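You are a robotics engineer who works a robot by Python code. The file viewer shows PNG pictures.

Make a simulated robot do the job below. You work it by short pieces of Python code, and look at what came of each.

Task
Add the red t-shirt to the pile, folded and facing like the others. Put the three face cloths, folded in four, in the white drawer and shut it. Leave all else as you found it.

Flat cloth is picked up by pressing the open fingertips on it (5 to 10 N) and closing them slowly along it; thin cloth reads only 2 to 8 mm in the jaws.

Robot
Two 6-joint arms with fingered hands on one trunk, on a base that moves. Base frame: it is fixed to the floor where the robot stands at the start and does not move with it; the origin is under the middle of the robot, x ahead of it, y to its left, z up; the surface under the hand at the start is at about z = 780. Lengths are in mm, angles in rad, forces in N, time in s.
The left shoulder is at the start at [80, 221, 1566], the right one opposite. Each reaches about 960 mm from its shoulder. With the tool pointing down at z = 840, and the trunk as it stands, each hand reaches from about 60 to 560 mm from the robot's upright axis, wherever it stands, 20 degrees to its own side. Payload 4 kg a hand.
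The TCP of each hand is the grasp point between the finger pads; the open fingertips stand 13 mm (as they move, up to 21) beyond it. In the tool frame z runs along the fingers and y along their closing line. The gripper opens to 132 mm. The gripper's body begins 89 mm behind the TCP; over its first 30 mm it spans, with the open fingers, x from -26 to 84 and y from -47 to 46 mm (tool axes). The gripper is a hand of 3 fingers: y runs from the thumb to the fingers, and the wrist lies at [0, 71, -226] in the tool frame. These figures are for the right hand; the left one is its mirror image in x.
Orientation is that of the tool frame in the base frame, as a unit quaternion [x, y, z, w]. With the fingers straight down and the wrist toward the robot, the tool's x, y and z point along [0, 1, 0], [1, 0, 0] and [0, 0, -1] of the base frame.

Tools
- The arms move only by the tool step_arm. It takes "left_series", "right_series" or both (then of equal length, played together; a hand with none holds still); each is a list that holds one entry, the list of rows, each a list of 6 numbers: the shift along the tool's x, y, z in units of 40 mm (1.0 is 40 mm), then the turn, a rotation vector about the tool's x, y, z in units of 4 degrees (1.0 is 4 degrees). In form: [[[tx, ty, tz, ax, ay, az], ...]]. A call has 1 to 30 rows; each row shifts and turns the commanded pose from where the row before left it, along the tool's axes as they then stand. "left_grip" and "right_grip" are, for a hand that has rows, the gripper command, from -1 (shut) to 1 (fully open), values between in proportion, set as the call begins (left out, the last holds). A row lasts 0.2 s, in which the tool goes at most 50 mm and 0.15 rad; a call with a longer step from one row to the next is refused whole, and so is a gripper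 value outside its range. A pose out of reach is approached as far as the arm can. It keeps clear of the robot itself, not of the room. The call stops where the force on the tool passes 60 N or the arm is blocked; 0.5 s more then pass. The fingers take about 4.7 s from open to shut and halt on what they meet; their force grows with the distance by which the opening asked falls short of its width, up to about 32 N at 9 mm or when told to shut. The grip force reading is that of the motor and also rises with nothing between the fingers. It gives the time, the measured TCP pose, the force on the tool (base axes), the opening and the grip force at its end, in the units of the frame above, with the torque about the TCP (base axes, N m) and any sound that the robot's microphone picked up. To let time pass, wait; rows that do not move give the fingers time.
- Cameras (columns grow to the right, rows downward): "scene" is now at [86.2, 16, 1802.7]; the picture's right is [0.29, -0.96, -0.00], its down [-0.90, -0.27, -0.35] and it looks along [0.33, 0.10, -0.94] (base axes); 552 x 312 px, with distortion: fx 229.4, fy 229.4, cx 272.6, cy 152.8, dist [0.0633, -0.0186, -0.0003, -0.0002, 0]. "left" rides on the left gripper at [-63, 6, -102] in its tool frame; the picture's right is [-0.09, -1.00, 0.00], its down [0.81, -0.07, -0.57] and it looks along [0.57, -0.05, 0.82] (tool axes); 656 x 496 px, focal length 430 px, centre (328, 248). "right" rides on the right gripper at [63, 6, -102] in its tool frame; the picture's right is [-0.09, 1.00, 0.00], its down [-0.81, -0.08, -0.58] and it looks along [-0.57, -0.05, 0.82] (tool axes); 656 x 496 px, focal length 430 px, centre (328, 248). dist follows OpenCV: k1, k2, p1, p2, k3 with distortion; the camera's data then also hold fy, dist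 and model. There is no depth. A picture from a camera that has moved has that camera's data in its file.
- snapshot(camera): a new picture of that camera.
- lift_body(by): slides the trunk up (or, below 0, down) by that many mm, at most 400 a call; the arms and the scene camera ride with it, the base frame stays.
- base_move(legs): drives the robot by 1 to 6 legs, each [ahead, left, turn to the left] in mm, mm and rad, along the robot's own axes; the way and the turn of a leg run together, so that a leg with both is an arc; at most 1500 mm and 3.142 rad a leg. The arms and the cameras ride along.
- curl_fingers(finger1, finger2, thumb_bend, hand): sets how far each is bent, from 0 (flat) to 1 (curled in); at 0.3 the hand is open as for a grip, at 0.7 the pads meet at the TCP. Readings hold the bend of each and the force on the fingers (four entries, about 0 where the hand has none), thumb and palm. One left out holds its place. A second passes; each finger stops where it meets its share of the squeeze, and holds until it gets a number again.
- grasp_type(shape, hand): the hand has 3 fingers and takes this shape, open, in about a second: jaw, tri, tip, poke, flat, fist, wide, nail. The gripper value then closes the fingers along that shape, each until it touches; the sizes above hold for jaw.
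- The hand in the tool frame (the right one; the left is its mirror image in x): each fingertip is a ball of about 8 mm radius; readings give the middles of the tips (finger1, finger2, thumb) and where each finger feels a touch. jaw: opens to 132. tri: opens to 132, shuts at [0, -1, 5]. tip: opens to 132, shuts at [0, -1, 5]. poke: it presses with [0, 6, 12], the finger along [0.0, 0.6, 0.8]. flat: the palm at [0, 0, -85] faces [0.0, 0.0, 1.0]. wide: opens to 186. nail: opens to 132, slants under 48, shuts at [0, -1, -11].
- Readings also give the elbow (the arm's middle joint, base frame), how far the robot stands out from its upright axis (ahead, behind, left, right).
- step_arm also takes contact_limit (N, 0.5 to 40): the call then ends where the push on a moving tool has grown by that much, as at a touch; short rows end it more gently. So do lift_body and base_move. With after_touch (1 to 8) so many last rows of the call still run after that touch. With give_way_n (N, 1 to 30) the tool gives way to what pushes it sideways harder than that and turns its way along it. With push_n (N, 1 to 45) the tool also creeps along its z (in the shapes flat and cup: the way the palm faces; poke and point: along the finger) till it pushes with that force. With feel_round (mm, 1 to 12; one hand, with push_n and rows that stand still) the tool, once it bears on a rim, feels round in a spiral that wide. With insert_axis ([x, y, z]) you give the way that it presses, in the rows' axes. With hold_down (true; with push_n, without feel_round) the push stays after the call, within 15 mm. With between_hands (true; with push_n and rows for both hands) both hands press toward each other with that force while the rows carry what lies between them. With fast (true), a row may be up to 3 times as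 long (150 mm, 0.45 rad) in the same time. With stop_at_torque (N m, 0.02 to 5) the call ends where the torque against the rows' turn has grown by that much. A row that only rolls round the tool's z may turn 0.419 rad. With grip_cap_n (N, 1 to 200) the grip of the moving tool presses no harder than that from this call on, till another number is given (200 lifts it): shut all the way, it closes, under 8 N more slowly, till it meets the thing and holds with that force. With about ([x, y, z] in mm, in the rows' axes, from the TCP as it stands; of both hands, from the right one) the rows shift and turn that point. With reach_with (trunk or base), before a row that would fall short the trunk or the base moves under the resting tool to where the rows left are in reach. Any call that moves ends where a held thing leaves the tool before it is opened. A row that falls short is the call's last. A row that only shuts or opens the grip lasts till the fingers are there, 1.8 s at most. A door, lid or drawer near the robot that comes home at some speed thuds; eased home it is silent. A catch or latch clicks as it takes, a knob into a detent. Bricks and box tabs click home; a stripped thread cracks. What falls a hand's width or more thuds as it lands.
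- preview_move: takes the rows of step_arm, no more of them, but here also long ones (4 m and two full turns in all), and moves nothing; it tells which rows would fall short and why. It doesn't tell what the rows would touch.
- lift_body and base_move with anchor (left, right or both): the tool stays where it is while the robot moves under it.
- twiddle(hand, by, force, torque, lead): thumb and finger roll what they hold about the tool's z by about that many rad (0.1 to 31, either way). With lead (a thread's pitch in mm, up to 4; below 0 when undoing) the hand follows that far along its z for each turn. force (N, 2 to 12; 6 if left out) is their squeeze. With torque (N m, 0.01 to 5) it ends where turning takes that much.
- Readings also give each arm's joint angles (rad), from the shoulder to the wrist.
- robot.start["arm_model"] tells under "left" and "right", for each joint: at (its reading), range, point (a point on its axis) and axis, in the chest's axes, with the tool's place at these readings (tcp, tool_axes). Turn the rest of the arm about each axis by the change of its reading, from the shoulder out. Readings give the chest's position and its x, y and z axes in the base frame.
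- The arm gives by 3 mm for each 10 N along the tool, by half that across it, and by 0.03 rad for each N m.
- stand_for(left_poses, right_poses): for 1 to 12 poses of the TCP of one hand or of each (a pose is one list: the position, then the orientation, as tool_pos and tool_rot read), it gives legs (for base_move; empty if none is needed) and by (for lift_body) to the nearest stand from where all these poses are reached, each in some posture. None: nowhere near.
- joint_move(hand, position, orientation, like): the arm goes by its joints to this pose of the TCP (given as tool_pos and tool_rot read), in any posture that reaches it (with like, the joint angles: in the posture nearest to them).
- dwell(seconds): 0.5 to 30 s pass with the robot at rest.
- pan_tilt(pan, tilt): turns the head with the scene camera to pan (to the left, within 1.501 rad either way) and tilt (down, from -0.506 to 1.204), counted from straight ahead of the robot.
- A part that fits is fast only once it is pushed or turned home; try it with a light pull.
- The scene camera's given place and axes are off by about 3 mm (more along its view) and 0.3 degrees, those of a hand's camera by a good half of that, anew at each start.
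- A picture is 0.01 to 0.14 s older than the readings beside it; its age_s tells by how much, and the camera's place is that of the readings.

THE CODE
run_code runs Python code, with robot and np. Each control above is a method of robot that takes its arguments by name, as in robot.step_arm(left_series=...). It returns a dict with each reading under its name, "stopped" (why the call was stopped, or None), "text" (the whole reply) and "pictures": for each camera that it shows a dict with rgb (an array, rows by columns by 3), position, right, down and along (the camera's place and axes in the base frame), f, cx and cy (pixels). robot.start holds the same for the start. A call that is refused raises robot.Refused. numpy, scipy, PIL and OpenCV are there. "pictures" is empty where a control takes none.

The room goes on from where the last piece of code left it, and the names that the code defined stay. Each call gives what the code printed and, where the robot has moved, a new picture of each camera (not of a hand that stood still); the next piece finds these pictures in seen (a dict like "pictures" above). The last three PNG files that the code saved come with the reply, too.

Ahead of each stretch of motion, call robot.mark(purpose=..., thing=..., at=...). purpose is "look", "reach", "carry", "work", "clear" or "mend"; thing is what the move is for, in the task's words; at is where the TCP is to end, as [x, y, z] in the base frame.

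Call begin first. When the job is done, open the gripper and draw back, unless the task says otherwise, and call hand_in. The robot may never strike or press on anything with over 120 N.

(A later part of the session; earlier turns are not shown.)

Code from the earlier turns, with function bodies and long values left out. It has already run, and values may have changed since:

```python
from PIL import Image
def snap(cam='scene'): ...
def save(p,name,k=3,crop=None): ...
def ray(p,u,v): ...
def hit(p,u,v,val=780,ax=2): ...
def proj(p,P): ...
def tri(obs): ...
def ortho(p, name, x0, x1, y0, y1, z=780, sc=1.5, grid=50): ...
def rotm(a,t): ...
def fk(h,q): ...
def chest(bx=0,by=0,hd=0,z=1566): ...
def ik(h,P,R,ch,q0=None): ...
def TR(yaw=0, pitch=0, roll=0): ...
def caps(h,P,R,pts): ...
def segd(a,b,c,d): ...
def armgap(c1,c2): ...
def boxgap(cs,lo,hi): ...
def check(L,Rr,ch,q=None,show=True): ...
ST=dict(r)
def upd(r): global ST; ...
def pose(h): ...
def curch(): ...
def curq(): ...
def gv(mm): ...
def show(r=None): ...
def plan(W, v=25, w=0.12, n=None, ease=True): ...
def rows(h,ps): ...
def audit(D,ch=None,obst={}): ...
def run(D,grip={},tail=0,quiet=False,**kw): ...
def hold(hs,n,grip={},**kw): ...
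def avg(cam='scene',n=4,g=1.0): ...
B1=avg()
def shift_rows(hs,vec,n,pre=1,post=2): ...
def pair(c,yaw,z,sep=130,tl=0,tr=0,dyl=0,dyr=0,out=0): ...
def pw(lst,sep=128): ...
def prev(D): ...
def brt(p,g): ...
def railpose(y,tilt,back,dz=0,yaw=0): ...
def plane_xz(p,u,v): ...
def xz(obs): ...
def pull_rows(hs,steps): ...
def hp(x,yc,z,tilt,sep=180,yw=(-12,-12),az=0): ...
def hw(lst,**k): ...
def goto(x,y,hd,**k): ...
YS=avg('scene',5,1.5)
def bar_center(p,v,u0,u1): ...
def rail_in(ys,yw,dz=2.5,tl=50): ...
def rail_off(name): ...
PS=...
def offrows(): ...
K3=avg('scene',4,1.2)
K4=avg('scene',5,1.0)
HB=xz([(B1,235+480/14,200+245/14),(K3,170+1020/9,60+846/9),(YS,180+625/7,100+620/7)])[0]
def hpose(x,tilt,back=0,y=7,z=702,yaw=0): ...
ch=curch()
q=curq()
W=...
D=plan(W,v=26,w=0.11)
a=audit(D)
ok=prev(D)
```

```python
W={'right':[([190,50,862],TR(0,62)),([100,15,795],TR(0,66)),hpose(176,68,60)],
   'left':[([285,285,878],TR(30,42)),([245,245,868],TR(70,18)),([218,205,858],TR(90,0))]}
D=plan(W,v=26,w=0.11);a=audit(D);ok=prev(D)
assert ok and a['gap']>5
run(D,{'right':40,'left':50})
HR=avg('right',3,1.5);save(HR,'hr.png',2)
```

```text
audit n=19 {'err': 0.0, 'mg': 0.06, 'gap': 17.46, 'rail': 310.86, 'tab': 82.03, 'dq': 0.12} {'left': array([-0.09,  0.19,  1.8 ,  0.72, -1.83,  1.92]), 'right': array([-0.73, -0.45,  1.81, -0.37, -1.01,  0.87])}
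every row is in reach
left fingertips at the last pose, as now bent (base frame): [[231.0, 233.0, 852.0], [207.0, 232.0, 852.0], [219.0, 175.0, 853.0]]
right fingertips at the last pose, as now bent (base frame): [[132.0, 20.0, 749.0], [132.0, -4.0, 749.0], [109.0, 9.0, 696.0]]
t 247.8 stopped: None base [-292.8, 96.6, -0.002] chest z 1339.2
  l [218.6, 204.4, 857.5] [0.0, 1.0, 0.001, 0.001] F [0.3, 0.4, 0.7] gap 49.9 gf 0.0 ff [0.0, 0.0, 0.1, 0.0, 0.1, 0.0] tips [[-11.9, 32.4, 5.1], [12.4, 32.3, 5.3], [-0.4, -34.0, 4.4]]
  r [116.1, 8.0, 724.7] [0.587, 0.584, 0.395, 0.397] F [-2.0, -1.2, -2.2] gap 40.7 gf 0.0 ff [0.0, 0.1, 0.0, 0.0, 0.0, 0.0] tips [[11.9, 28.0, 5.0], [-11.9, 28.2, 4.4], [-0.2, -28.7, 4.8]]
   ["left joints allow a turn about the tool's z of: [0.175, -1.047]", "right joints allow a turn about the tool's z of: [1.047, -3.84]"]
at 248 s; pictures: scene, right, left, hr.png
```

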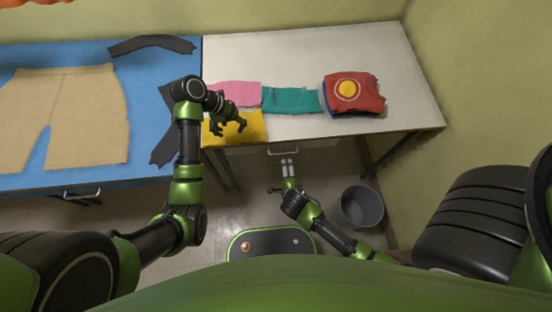

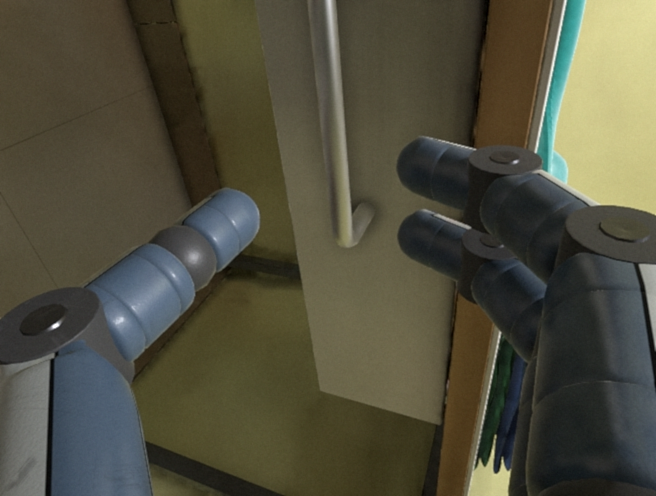

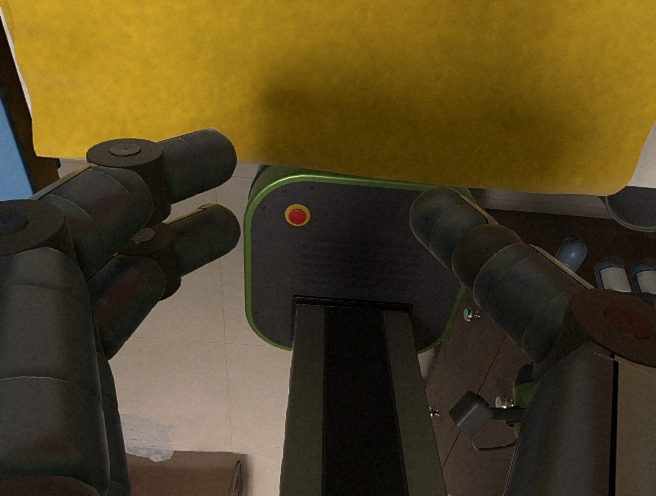

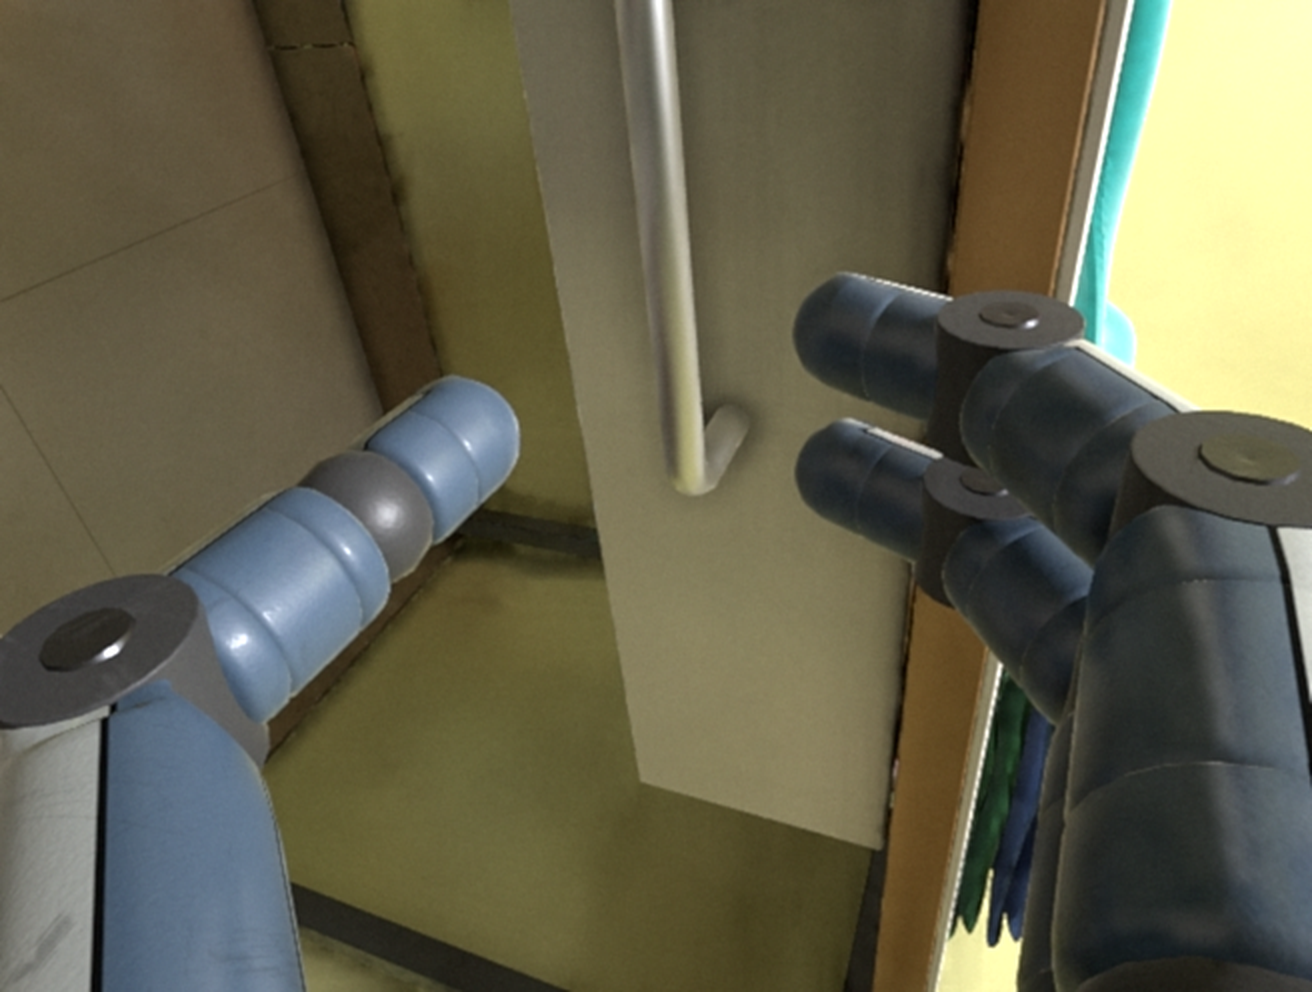

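```python
HB,res=xz([(B1,235+480/14,200+245/14),(K3,170+1020/9,60+846/9),(HR,332,125),(HR,341,215)]);print(HB,res)
print('post root',hit(HR,365,209,HB[1]),'front corner',hit(HR,320,390,214,0),hit(HR,440,424,214,0))
R=TR(0,66);P=np.array([HB[0],7,HB[1]])+R[:,2]*2   # tip centres 7 mm past the bar
D=plan({'right':[(P-R[:,2]*25,R),(P,R)]},v=12);assert prev(D)
run(D,contact_limit=10)
hold(['right'],7,{'right':0},grip_cap_n=200)
```

```text
[176.9 702.4] [-0.0, 0.0, -0.2, 0.2]
post root [210.44250693 -44.77008069 702.4       ] front corner [ 214.         -223.92060361  654.47511457] [ 214.         -223.71672365  750.80745127]
every row is in reach
right fingertips at the last pose, as now bent (base frame): [[195.0, 20.0, 725.0], [195.0, -4.0, 725.0], [171.0, 8.0, 674.0]]
t 251.1 stopped: None base [-292.8, 96.6, -0.002] chest z 1339.2
  l [218.6, 204.6, 857.3] [0.0, 1.0, 0.001, 0.001] F [0.3, 0.3, 0.6] gap 49.9 gf 0.1 ff [0.1, 0.1, 0.0, 0.0, 0.0, 0.1] tips [[-11.9, 32.4, 5.1], [12.4, 32.3, 5.3], [-0.4, -34.0, 4.4]]
  r [178.8, 7.7, 701.6] [0.592, 0.594, 0.387, 0.383] F [-1.8, -1.3, -2.2] gap 40.7 gf 0.0 ff [0.0, 0.0, 0.0, 0.1, 0.0, 0.0] tips [[11.9, 28.0, 5.0], [-11.9, 28.2, 4.4], [-0.2, -28.7, 4.8]]
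   ["right joints allow a turn about the tool's z of: [2.094, -3.665]"]
t 254.2 stopped: None base [-292.7, 96.6, -0.002] chest z 1339.1
  l [219.5, 204.6, 857.0] [0.0, 1.0, 0.001, 0.001] F [0.3, 0.5, 0.6] gap 49.9 gf 0.1 ff [0.1, 0.0, 0.0, 0.0, 0.0, 0.1] tips [[-11.9, 32.4, 5.1], [12.4, 32.3, 5.3], [-0.4, -34.0, 4.4]]
  r [181.5, 7.0, 696.6] [0.593, 0.594, 0.385, 0.383] F [6.0, -0.2, -10.9] gap 3.1 gf 32.3 ff [0.0, 0.0, 0.0, 0.0, 27.6, 0.1] tips [[12.6, 2.2, 1.1], [-11.7, 2.5, 0.9], [0.4, -3.7, 1.4]]
   ["right joints allow a turn about the tool's z of: [2.094, -3.665]"]
at 254 s; pictures: scene, right
```

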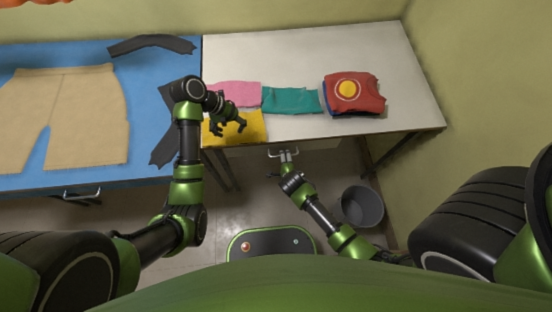

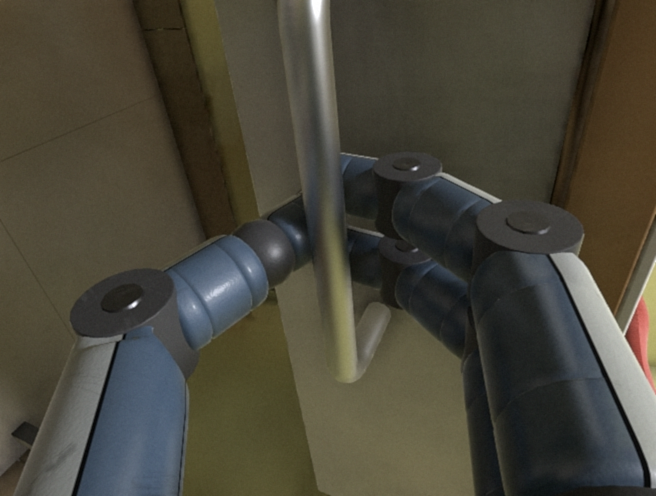

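```python
robot.mark(purpose='work',thing='white drawer: pull open',at=[-42,7,696])
p0,R0h=pose('right');BAR=np.array([HB[0],p0[1],HB[1]])
def barpath(ss,tl):
    return {'right':[(BAR+[-s,0,0]+rotm([0,1,0],np.radians(t))@(p0-BAR),rotm([0,1,0],np.radians(t))@R0h) for s,t in zip(ss,tl)]}
r=run(barpath([2,5,9,14,20],[0]*5),contact_limit=35)
if r['stopped'] is None:
    p0,R0h=pose('right');BAR=BAR+[-20,0,0]
    wt=np.ones(18);wt[[0,-1]]=.35;wt[[1,-2]]=.6;wt[-3]=.8;f=np.cumsum(wt)/wt.sum()
    D=barpath(202*f,29*f);assert prev(D)
    run(D)
DS=avg('scene',5,1.3);save(DS,'ds.png',8,(180,100,380,240))
```

```text
t 255.9 stopped: None base [-292.8, 96.6, -0.002] chest z 1339.1
  l [219.5, 204.6, 856.8] [0.0, 1.0, 0.001, 0.001] F [0.4, 0.4, 0.6] gap 49.9 gf 0.1 ff [0.0, 0.0, 0.0, 0.1, 0.1, 0.0] tips [[-11.9, 32.4, 5.1], [12.4, 32.3, 5.3], [-0.4, -34.0, 4.4]]
  r [161.8, 7.0, 696.6] [0.593, 0.594, 0.385, 0.383] F [6.6, 0.0, -11.4] gap 2.9 gf 32.1 ff [0.0, 0.0, 0.0, 0.0, 27.3, 0.0] tips [[12.6, 2.2, 1.1], [-11.7, 2.5, 0.9], [0.4, -3.7, 1.4]]
   ["right joints allow a turn about the tool's z of: [2.094, -3.665]"]
every row is in reach
right fingertips at the last pose, as now bent (base frame): [[-44.0, 19.0, 700.0], [-44.0, -5.0, 700.0], [-48.0, 7.0, 697.0]]
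t 259.4 stopped: stopped in row 16 (right hand): the arm was blocked (hand on something outside); the commanded pose is now the measured one base [-292.8, 96.9, 0.0] chest z 1339.1
  l [219.2, 207.3, 857.0] [0.0, 1.0, 0.0, 0.001] F [0.3, 0.1, 0.5] gap 49.9 gf 0.1 ff [0.1, 0.1, 0.1, 0.0, 0.1, 0.1] tips [[-11.9, 32.4, 5.1], [12.4, 32.3, 5.3], [-0.4, -34.0, 4.4]]
  r [0.5, 9.1, 692.0] [0.66, 0.656, 0.26, 0.258] F [-6.2, -2.5, -4.4] gap 2.3 gf 31.7 ff [0.0, 0.0, 0.1, 0.0, 26.5, 0.0] tips [[11.7, 1.2, 1.3], [-13.0, 0.8, 0.7], [0.4, -3.7, 1.4]]
   ["right joints allow a turn about the tool's z of: [1.571, -4.363]", 'the right forearm leant on something, up to 61 N', 'hardest press of base, trunk or arm so far: 56 N', 'stops so far: 1', 'stopped in row 16 (right hand): the arm was blocked (hand on something outside); the commanded pose is now the measured one']
at 259 s; hardest press of base, trunk or arm so far: 56 N; pictures: scene, right, ds.png
```

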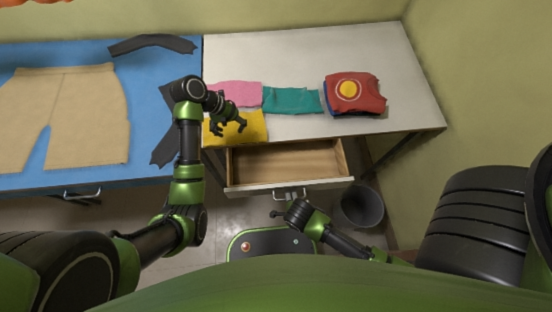

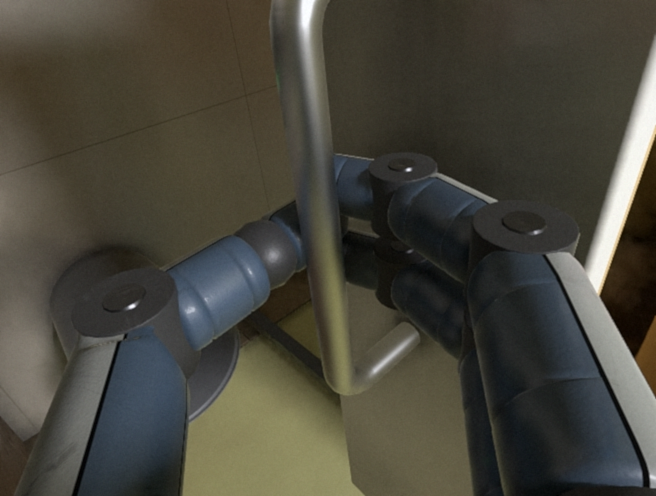

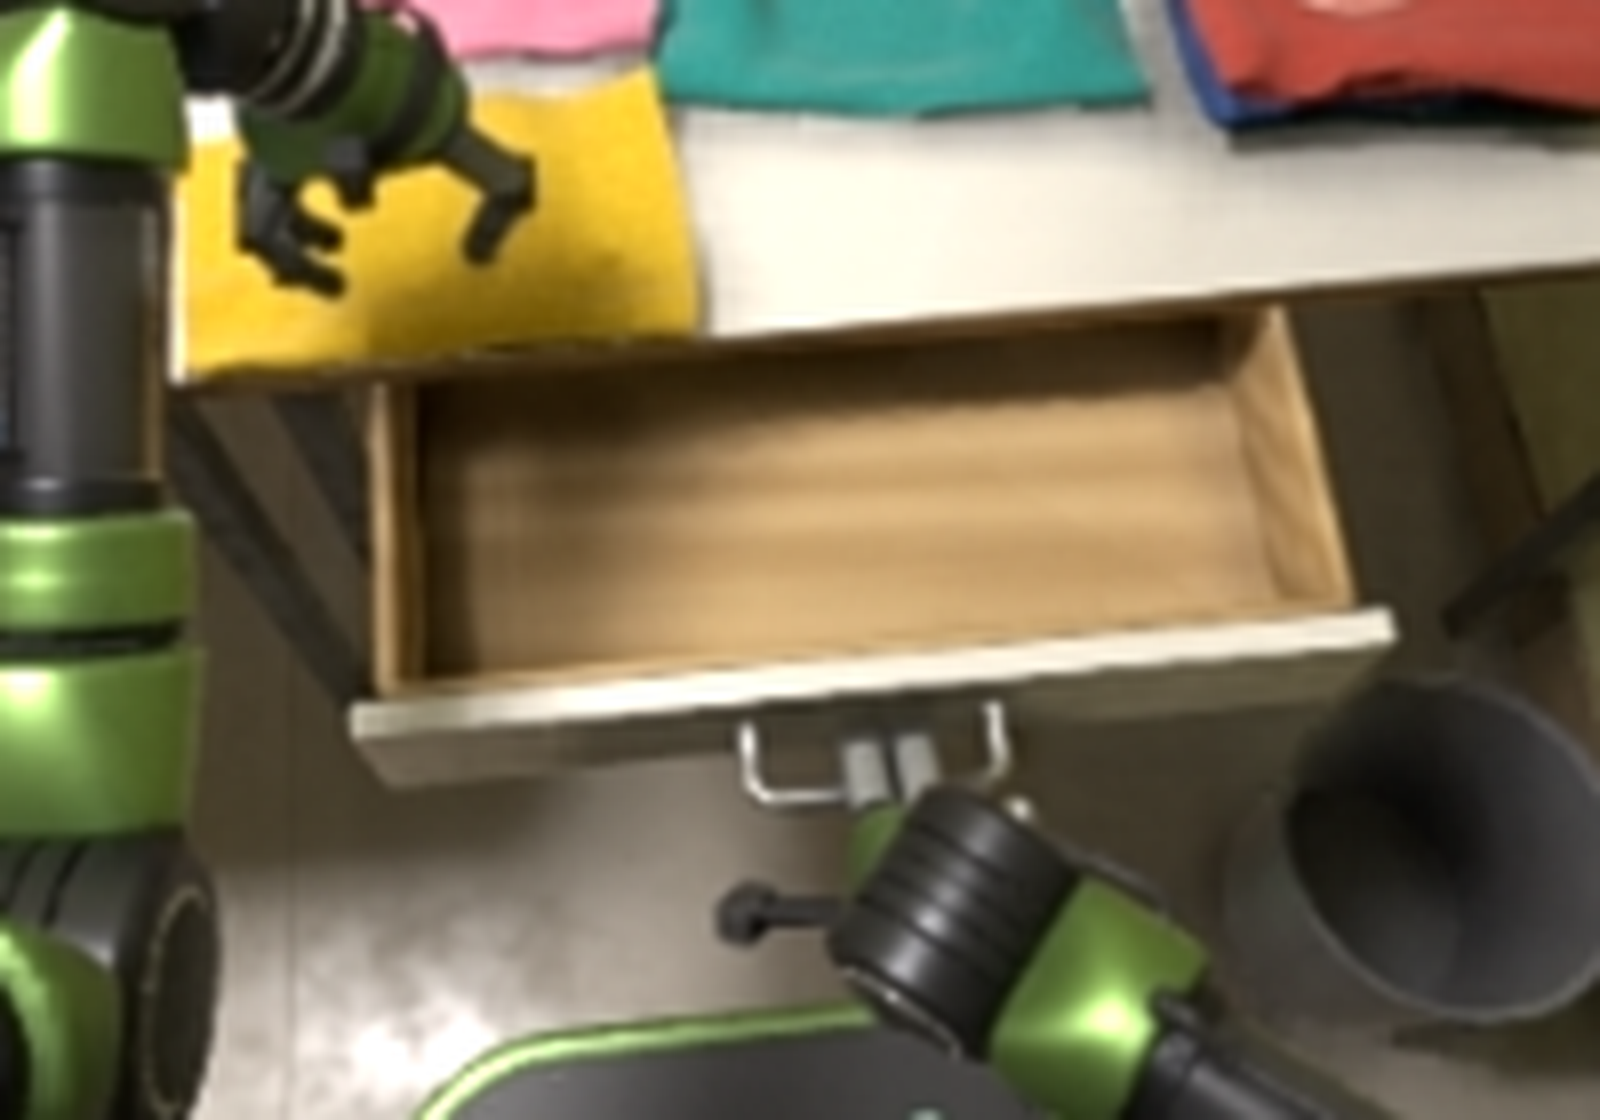

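```python
print(ST['right_elbow'],ST['right_joint angles'],ST['stands out'])
ML=avg('left',4,2.2);save(ML,'ml.png',2.2)
el=np.array(ST['right_elbow']);print(proj(ML,[el,[-228,-219,780],[-300,-338,790]]))
save(brt(YS,1.2),'ys2.png',10,(330,210,460,300))
r=upd(robot.dwell(seconds=0.5));show(r)
```

```text
[-319.0, -247.0, 998.0] [-0.867, -0.541, 0.0, 1.95, -0.038, -1.365, 0.878] [600.0, 290.0, 300.0, 420.0]
[[-10000.         -10000.        ]
 [   685.08606769    570.79446246]
 [   752.93961909    608.54942603]]
t 259.9 stopped: None base [-292.8, 96.5, -0.002] chest z 1339.5
  l [219.1, 206.4, 856.7] [0.0, 1.0, 0.0, 0.001] F [0.5, 0.3, 0.3] gap 49.9 gf 0.0 ff [0.1, 0.0, 0.0, 0.0, 0.0, 0.0] tips [[-11.9, 32.4, 5.1], [12.4, 32.3, 5.3], [-0.4, -34.0, 4.4]]
  r [0.5, 8.7, 690.7] [0.66, 0.656, 0.261, 0.259] F [-4.3, -0.9, -6.4] gap 1.8 gf 31.8 ff [0.0, 0.0, 0.0, 0.0, 0.0, 0.0] tips [[11.7, 1.2, 1.3], [-13.0, 0.8, 0.7], [-0.8, -2.4, -0.5]]
   ['the right forearm leant on something, up to 37 N', 'hardest press of base, trunk or arm so far: 56 N', 'stops so far: 1']
at 260 s; hardest press of base, trunk or arm so far: 56 N; pictures: scene, ml.png, ys2.png
```

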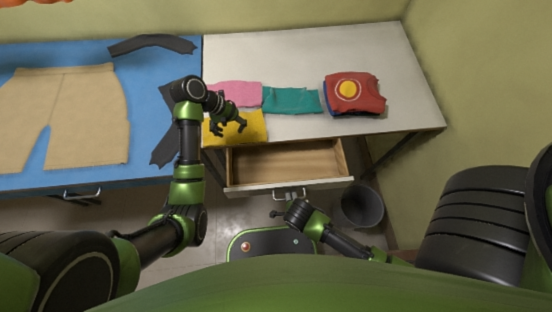

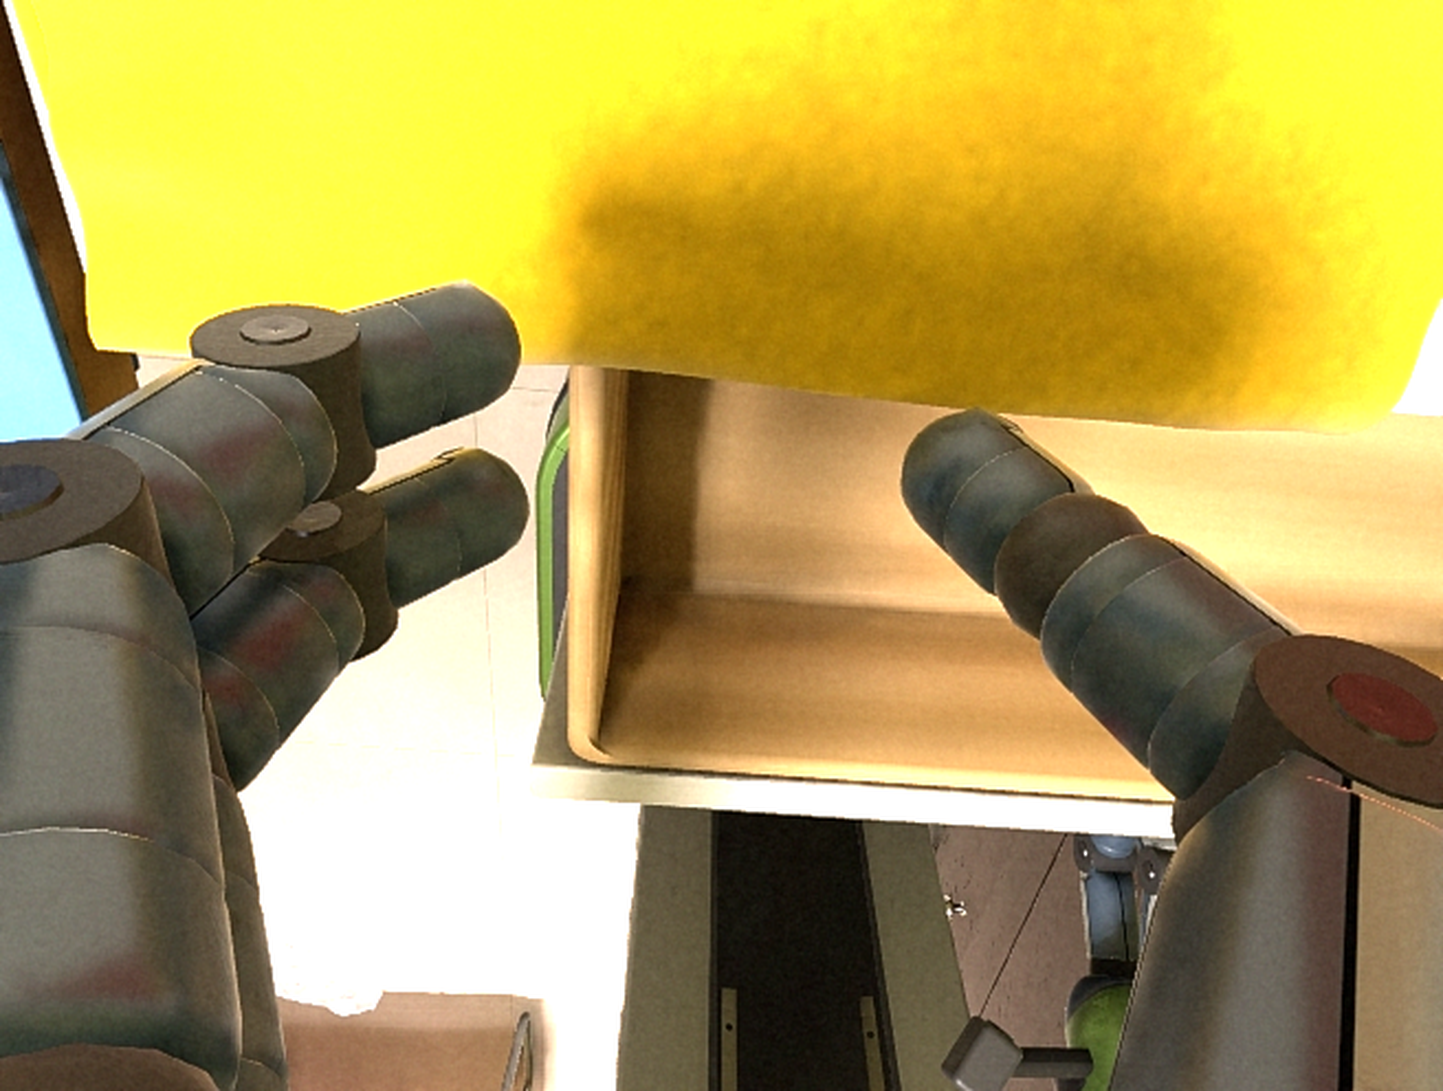

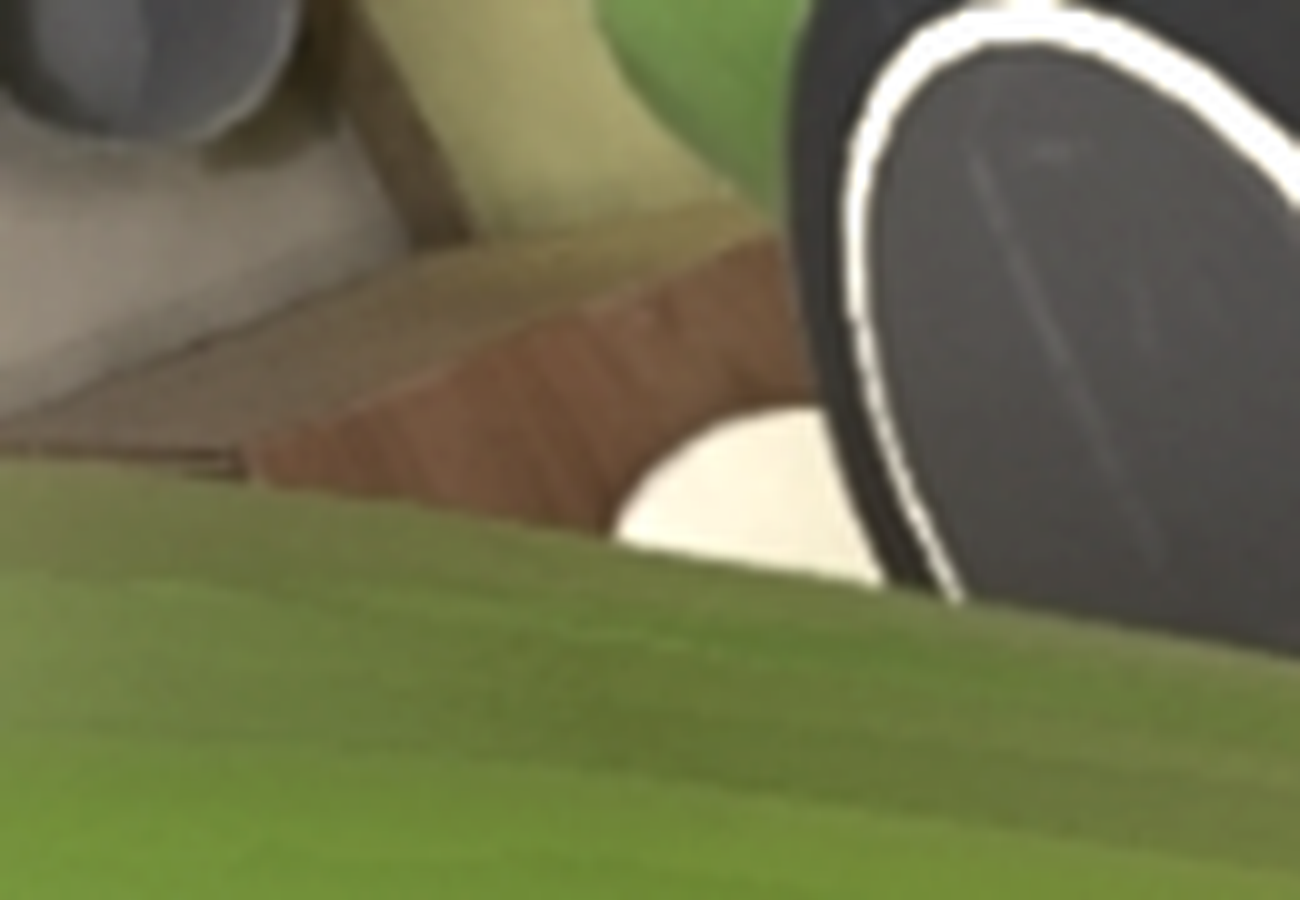

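```python
robot.mark(purpose='mend',thing='right forearm: get clear of the chest of drawers',at=pose('right')[0].tolist())
r=upd(robot.base_move(legs=[[0,55,0]],anchor='both'));show(r);print(r['right_elbow'],r['stands out'])
```

```text
t 261.8 stopped: stopped in leg 1: the robot was blocked (right forearm on something outside, right, 1.00 m up); the commanded pose is now the measured one base [-295.1, 96.6, -0.003] chest z 1339.1
  l [218.7, 205.4, 856.1] [0.0, 1.0, 0.001, 0.001] F [0.0, 0.3, 0.3] gap 49.9 gf 0.0 ff [0.1, 0.1, 0.0, 0.0, 0.1, 0.0] tips [[-11.9, 32.4, 5.1], [12.4, 32.3, 5.3], [-0.4, -34.0, 4.4]]
  r [-0.1, 8.9, 690.4] [0.66, 0.656, 0.262, 0.258] F [-1.4, -0.6, 0.1] gap 2.0 gf 2.3 ff [0.0, 0.1, 0.0, 0.0, 0.0, 0.1] tips [[11.8, 8.6, 3.7], [-11.0, 10.1, 5.1], [0.0, -5.2, 2.0]]
   ['the right forearm leant on something, up to 37 N', 'hardest press of base, trunk or arm so far: 56 N', 'stops so far: 2', 'stopped in leg 1: the robot was blocked (right forearm on something outside, right, 1.00 m up); the commanded pose is now the measured one']
[-318.0, -245.0, 997.0] [600.0, 290.0, 300.0, 420.0]
at 262 s; hardest press of base, trunk or arm so far: 56 N; pictures: scene
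```

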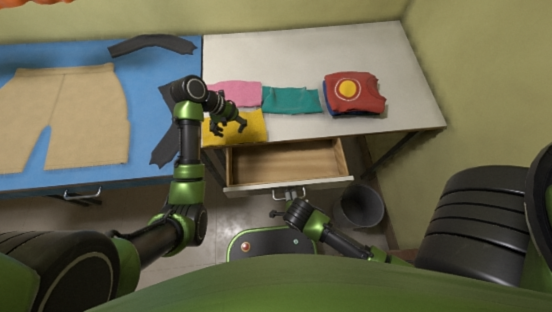

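```python
p,R=pose('right')
D={'right':[(p+[s,0,0],R) for s in (4,10,17,23,26)]}
run(D,{'right':0});print(ST['right_elbow'])
r=upd(robot.dwell(seconds=0.5));show(r)
```

```text
t 263.3 stopped: None base [-295.2, 96.6, -0.003] chest z 1339.0
  l [218.5, 204.5, 856.5] [0.0, 1.0, 0.001, 0.001] F [0.4, 0.1, 0.2] gap 49.9 gf 0.0 ff [0.0, 0.0, 0.0, 0.0, 0.0, 0.0] tips [[-11.9, 32.4, 5.1], [12.4, 32.3, 5.3], [-0.4, -34.0, 4.4]]
  r [23.2, 6.7, 687.8] [0.66, 0.656, 0.261, 0.259] F [-8.9, -0.1, -1.0] gap 0.0 gf 31.8 ff [1.1, 1.9, 0.1, 0.1, 8.5, 0.0] tips [[11.8, 1.4, 2.2], [-12.0, 1.4, 2.4], [-0.2, 0.2, 0.0]]
   ["right joints allow a turn about the tool's z of: [4.538, -5.585]", 'the right forearm leant on something, up to 6 N', 'hardest press of base, trunk or arm so far: 56 N', 'stops so far: 2']
[-319.0, -224.0, 991.0]
t 263.8 stopped: None base [-295.2, 96.7, -0.003] chest z 1339.0
  l [218.7, 204.5, 856.6] [0.0, 1.0, 0.001, 0.001] F [0.2, 0.5, 0.1] gap 49.9 gf 0.1 ff [0.0, 0.0, 0.1, 0.1, 0.0, 0.0] tips [[-11.9, 32.4, 5.1], [12.4, 32.3, 5.3], [-0.4, -34.0, 4.4]]
  r [23.5, 6.7, 687.8] [0.659, 0.655, 0.261, 0.259] F [-9.1, -0.7, -1.1] gap 0.0 gf 32.5 ff [1.1, 2.0, 0.1, 0.0, 8.5, 0.0] tips [[11.8, 1.4, 2.2], [-12.0, 1.4, 2.4], [-0.2, 0.2, 0.0]]
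   ['hardest press of base, trunk or arm so far: 56 N', 'stops so far: 2']
at 264 s; hardest press of base, trunk or arm so far: 56 N; pictures: scene, right
```

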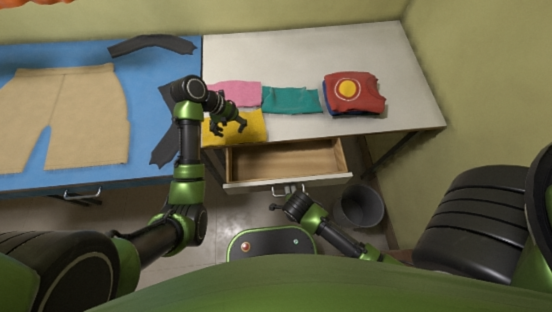

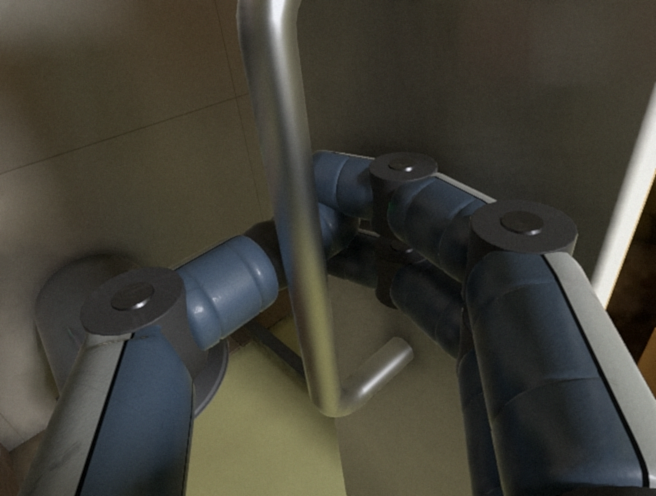

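```python
r=upd(robot.base_move(legs=[[0,60,0]],anchor='both'));show(r);print(r['right_elbow'])
if r['stopped'] is None:
    robot.mark(purpose='work',thing='white drawer: pull open',at=[-45,7,692])
    p,R=pose('right')
    D=plan({'right':[(np.array([-45,p[1],692.]),rotm([0,1,0],np.radians(4))@R)]},v=10)
    q=check(None,D['right'][-1],curch(),curq())
    if prev(D): run(D,contact_limit=30);print(ST['right_elbow'])
```

```text
t 265.9 stopped: None base [-294.2, 157.5, -0.007] chest z 1339.0
  l [219.0, 204.1, 856.3] [0.0, 1.0, 0.002, 0.001] F [0.1, 1.1, 0.5] gap 49.9 gf 0.2 ff [0.0, 0.0, 0.0, 0.1, 0.1, 0.1] tips [[-11.9, 32.4, 5.1], [12.4, 32.3, 5.3], [-0.4, -34.0, 4.4]]
  r [23.6, 7.9, 687.3] [0.66, 0.656, 0.261, 0.257] F [-6.2, 3.9, -0.6] gap 0.0 gf 31.8 ff [1.7, 2.7, 0.1, 0.0, 6.5, 0.1] tips [[11.8, 1.4, 2.2], [-12.0, 1.4, 2.4], [-0.3, 0.7, -0.4]]
   ['hardest press of base, trunk or arm so far: 56 N', 'stops so far: 2']
[-370.0, -145.0, 1005.0]
r [-45.   8. 692.] q [-0.7  -0.7   2.04  0.02 -1.35  0.7 ] err 0 mg 0.45 elb [-380. -202. 1028.] wr [-132.    7.  912.] rail 695 tab 241
every row is in reach
right fingertips at the last pose, as now bent (base frame): [[-43.0, 20.0, 691.0], [-43.0, -4.0, 691.0], [-44.0, 8.0, 692.0]]
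t 269.2 stopped: None base [-294.2, 157.4, -0.007] chest z 1339.0
  l [219.5, 203.6, 856.1] [0.001, 1.0, 0.002, 0.001] F [0.1, 0.5, 0.5] gap 49.9 gf 0.2 ff [0.1, 0.1, 0.0, 0.1, 0.0, 0.1] tips [[-11.9, 32.4, 5.1], [12.4, 32.3, 5.3], [-0.4, -34.0, 4.4]]
  r [-42.2, 7.8, 688.0] [0.67, 0.663, 0.239, 0.235] F [6.9, -1.6, -6.6] gap 0.0 gf 32.2 ff [0.0, 0.1, 0.0, 0.0, 0.0, 0.0] tips [[12.3, 2.2, 2.0], [-11.9, 2.8, 2.6], [-0.3, 2.1, 0.2]]
   ["right joints allow a turn about the tool's z of: [1.745, -2.967]", 'hardest press of base, trunk or arm so far: 56 N', 'stops so far: 2']
[-376.0, -203.0, 1028.0]
at 269 s; hardest press of base, trunk or arm so far: 56 N; pictures: scene, right
```

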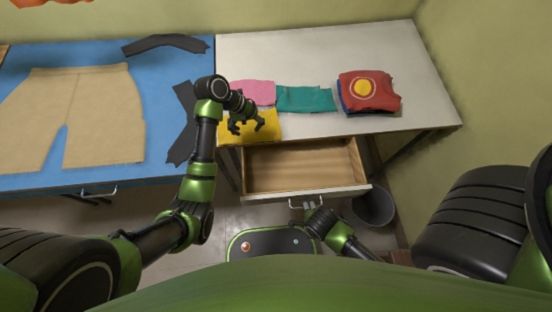

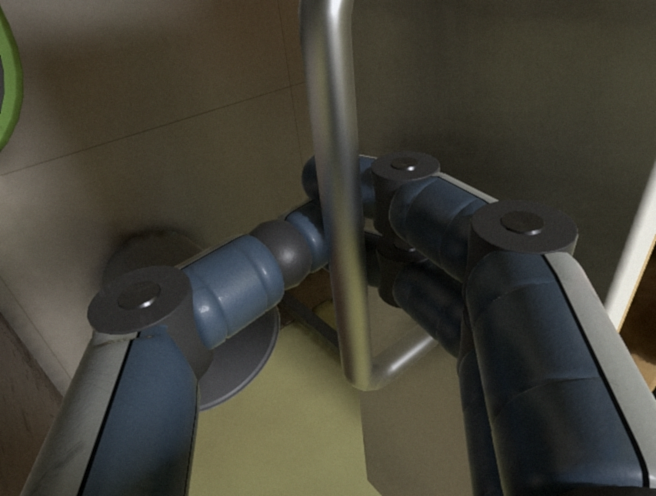

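```python
LAMP={'lamp':(np.array([-470,-500,700]),np.array([-240,-305,1250]))}
robot.mark(purpose='clear',thing='white drawer handle',at=[150,-45,880])
p,R=pose('right')
W={'right':[(p+[-7,-8,12],R),(p+[-10,-30,60],R),([0,-45,830],TR(-15,30)),([150,-45,880],TR(-55,22))]}
D=plan(W,v=20,w=0.1);D['right']=[(p+[-1.5*i,0,0.7*i],R) for i in (1,2,3,4)]+D['right'][1:]
a=audit(D,obst=LAMP);ok=prev(D)
if ok and a['lamp']>20: run(D,{'right':32})
DS=avg('scene',5,1.3);save(DS,'ds.png',8,(200,110,400,230))
```

```text
short right 13 [ 16. -45. 841.] [ 0.01 -0.55  2.43  0.25 -2.01  0.39] 5
  short right 14 [ 31. -45. 849.] [ 0.02 -0.51  2.43  0.29 -2.01  0.48] 11
  short right 15 [ 48. -45. 857.] [ 0.03 -0.47  2.41  0.35 -2.01  0.57] 16
  short right 16 [ 65. -45. 865.] [ 0.04 -0.42  2.4   0.4  -2.01  0.67] 21
  short right 17 [ 84. -45. 871.] [ 0.05 -0.36  2.37  0.45 -2.01  0.77] 23
  short right 18 [104. -45. 875.] [ 0.07 -0.3   2.33  0.51 -2.01  0.86] 24
  short right 19 [125. -45. 879.] [ 0.08 -0.23  2.28  0.56 -2.01  0.96] 23
  short right 20 [142. -45. 880.] [ 0.09 -0.18  2.24  0.6  -2.01  1.03] 21
  short right 21 [150. -45. 880.] [ 0.1  -0.15  2.22  0.62 -2.01  1.06] 20
audit n=22 {'err': 24.35, 'mg': 0.0, 'gap': 152.11, 'rail': 309.94, 'tab': 94.1, 'dq': 0.14, 'lamp': 30.85} {'left': array([-0.23,  0.21,  1.77,  0.68, -1.74,  2.01]), 'right': array([ 0.1 , -0.15,  2.22,  0.62, -2.01,  1.06])}
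right hand would fall short: row 14, 15, 16, 17, 18, 19, 21 (row 14: joint 5 at its end (1 is at the shoulder); short by 10.0 mm and 0.052 rad; the last pose is in reach with the trunk moved by 50.0 mm; with reach_with the robot looks for a place from which the rows are in reach)
right fingertips at the last pose, as now bent (base frame): [[159.0, -38.0, 886.0], [141.0, -53.0, 879.0], [149.0, -45.0, 884.0]]
at 269 s; hardest press of base, trunk or arm so far: 56 N; pictures: scene, ds.png
```

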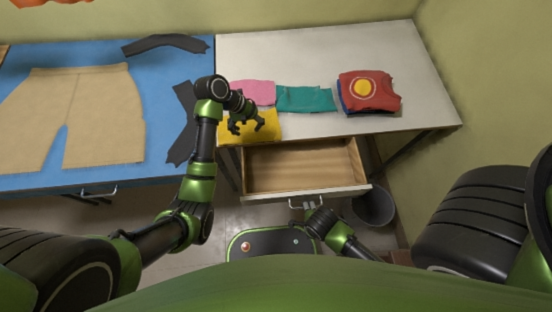

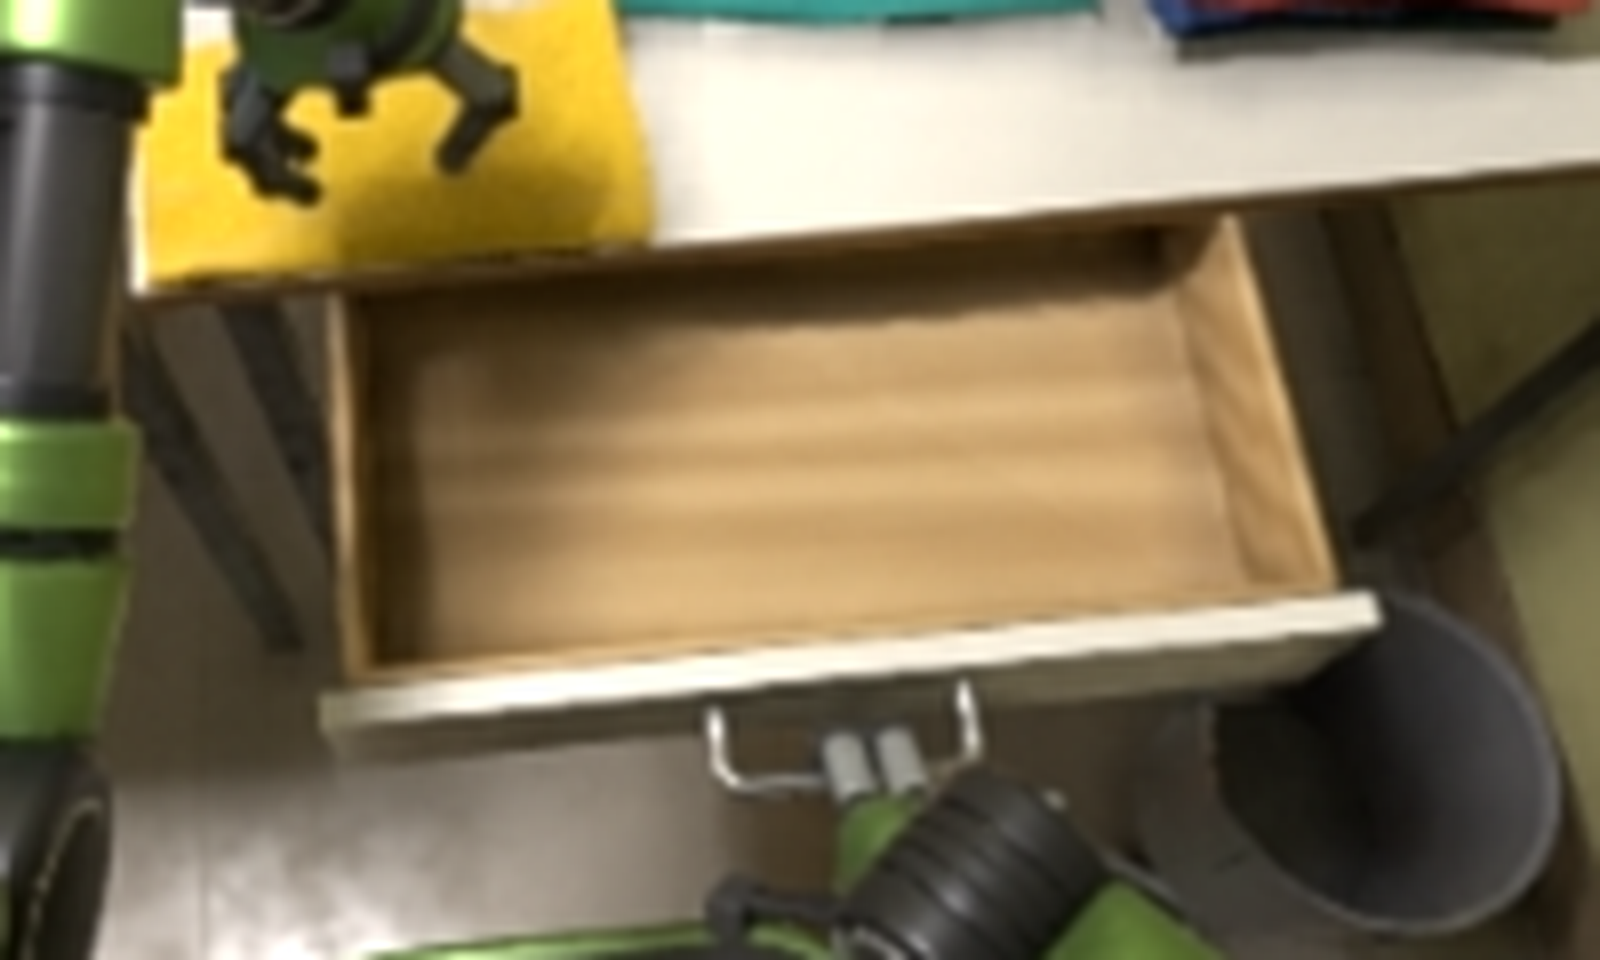

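```python
f=lambda u,v:(200+u/8,110+v/8)
print('L wall top',hit(DS,*f(352,480),740).round(),'R wall top',hit(DS,*f(1268,430),740).round(),'front inner',hit(DS,*f(800,632),740).round(),'white top',hit(DS,*f(800,646),751).round(),hit(DS,*f(800,678),751).round())
yw=hit(DS,*f(1268,430),740)[1];print('floor',hit(DS,*f(1203,430),yw,1).round(),'L floor',hit(DS,*f(372,480),665).round())
print('ML floor front',hit(ML,800/2.2,597/2.2,665).round(),'top',hit(ML,800/2.2,757/2.2,740).round())
p,R=pose('right')
W={'right':[(p+[-7,-8,12],R),(p+[-10,-30,60],R),([0,-45,825],TR(-15,42)),([170,-45,860],TR(-60,26))]}
D=plan(W,v=20,w=0.1);D['right']=[(p+[-1.5*i,0,0.7*i],R) for i in (1,2,3,4)]+D['right'][1:]
a=audit(D,obst=LAMP);ok=prev(D)
if ok and a['lamp']>20: run(D,{'right':32})
```

```text
L wall top [108. 230. 740.] R wall top [  89. -215.  740.] front inner [ 12.  26. 740.] white top [  3.  29. 751.] [-12.  31. 751.]
floor [ 120. -215.  662.] L floor [135. 227. 665.]
ML floor front [ 56. 162. 665.] top [ 46. 166. 740.]
audit n=22 {'err': 0.0, 'mg': 0.02, 'gap': 154.25, 'rail': 309.94, 'tab': 94.1, 'dq': 0.13, 'lamp': 30.85} {'left': array([-0.23,  0.21,  1.77,  0.68, -1.74,  2.01]), 'right': array([ 0.13, -0.11,  2.14,  0.65, -1.97,  1.06])}
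every row is in reach
right fingertips at the last pose, as now bent (base frame): [[179.0, -39.0, 867.0], [161.0, -52.0, 858.0], [169.0, -45.0, 864.0]]
t 274.2 stopped: None base [-294.2, 157.4, -0.007] chest z 1339.1
  l [219.0, 204.2, 856.4] [0.0, 1.0, 0.001, 0.001] F [0.3, 0.1, 0.2] gap 49.9 gf 0.1 ff [0.1, 0.0, 0.0, 0.1, 0.0, 0.0] tips [[-11.9, 32.4, 5.1], [12.4, 32.3, 5.3], [-0.4, -34.0, 4.4]]
  r [168.0, -43.6, 863.9] [0.941, 0.254, 0.215, 0.06] F [-1.4, -0.3, 0.0] gap 32.4 gf 0.1 ff [0.0, 0.0, 0.1, 0.0, 0.0, 0.0] tips [[12.1, 23.7, 4.9], [-11.8, 24.1, 5.7], [0.4, -25.2, 4.2]]
   ["right joints allow a turn about the tool's z of: [1.92, 0.0]", 'hardest press of base, trunk or arm so far: 56 N', 'stops so far: 2']
at 274 s; hardest press of base, trunk or arm so far: 56 N; pictures: scene, right
```

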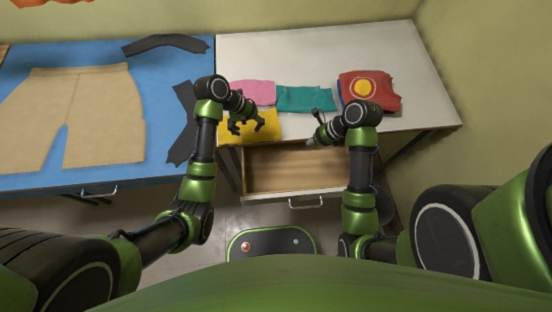

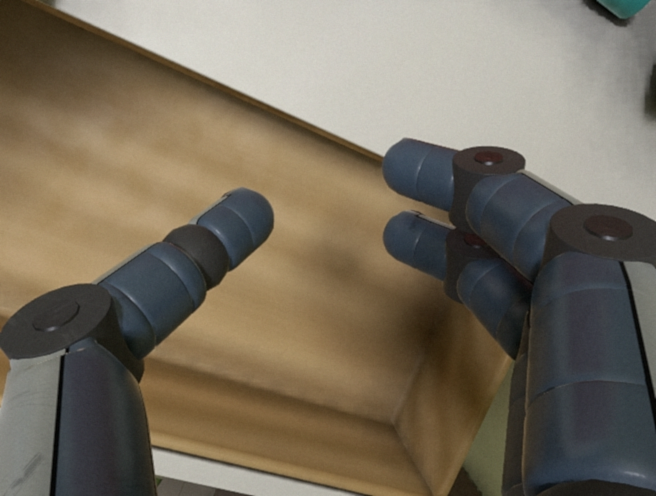

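```python
robot.mark(purpose='reach',thing='yellow face cloth, middle line',at=[268,201,798])
goto(-236,155,0)
D=plan({'left':[([270,201,835],TR(90))]},v=12);assert prev(D)
run(D,{'left':60})
NL=avg('left',3,1.2);NS=avg('scene',4,1.0)
a=ortho(NL,None,180,380,50,350,z=787,sc=2.8,grid=25);b=ortho(PS,None,180,380,50,350,z=787,sc=2.8,grid=25)
Image.fromarray(np.hstack([a,b])).save('m.png')
```

```text
t 276.1 stopped: None base [-235.1, 154.3, 0.011] chest z 1339.1
  l [276.5, 205.5, 856.3] [-0.003, 1.0, 0.001, 0.001] F [0.4, 0.1, 0.1] gap 49.9 gf 0.0 ff [0.0, 0.0, 0.0, 0.0, 0.0, 0.1] tips [[-11.9, 32.4, 5.1], [12.4, 32.3, 5.3], [-0.4, -34.0, 4.4]]
  r [227.3, -42.7, 863.8] [0.94, 0.257, 0.216, 0.06] F [-1.1, -0.3, 0.4] gap 32.4 gf 0.0 ff [0.0, 0.1, 0.0, 0.0, 0.0, 0.0] tips [[12.1, 23.7, 4.9], [-11.8, 24.1, 5.7], [0.4, -25.2, 4.2]]
   ['hardest press of base, trunk or arm so far: 56 N', 'stops so far: 2']
every row is in reach
left fingertips at the last pose, as now bent (base frame): [[282.0, 234.0, 830.0], [258.0, 234.0, 830.0], [270.0, 167.0, 831.0]]
t 277.0 stopped: None base [-235.1, 154.3, 0.011] chest z 1339.1
  l [270.1, 200.9, 835.3] [0.002, 1.0, 0.002, 0.0] F [0.5, 0.3, 0.3] gap 59.2 gf 0.0 ff [0.0, 0.0, 0.1, 0.1, 0.0, 0.1] tips [[-12.0, 38.0, 5.5], [11.8, 36.6, 5.2], [0.4, -39.2, 4.3]]
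  r [227.5, -42.7, 863.8] [0.94, 0.257, 0.216, 0.06] F [-0.6, -0.3, 0.2] gap 32.4 gf 0.0 ff [0.1, 0.0, 0.0, 0.0, 0.0, 0.1] tips [[12.1, 23.7, 4.9], [-11.8, 24.1, 5.7], [0.4, -25.2, 4.2]]
   ["left joints allow a turn about the tool's z of: [0.524, -1.047]", 'hardest press of base, trunk or arm so far: 56 N', 'stops so far: 2']
at 277 s; hardest press of base, trunk or arm so far: 56 N; pictures: scene, right, left, m.png
```

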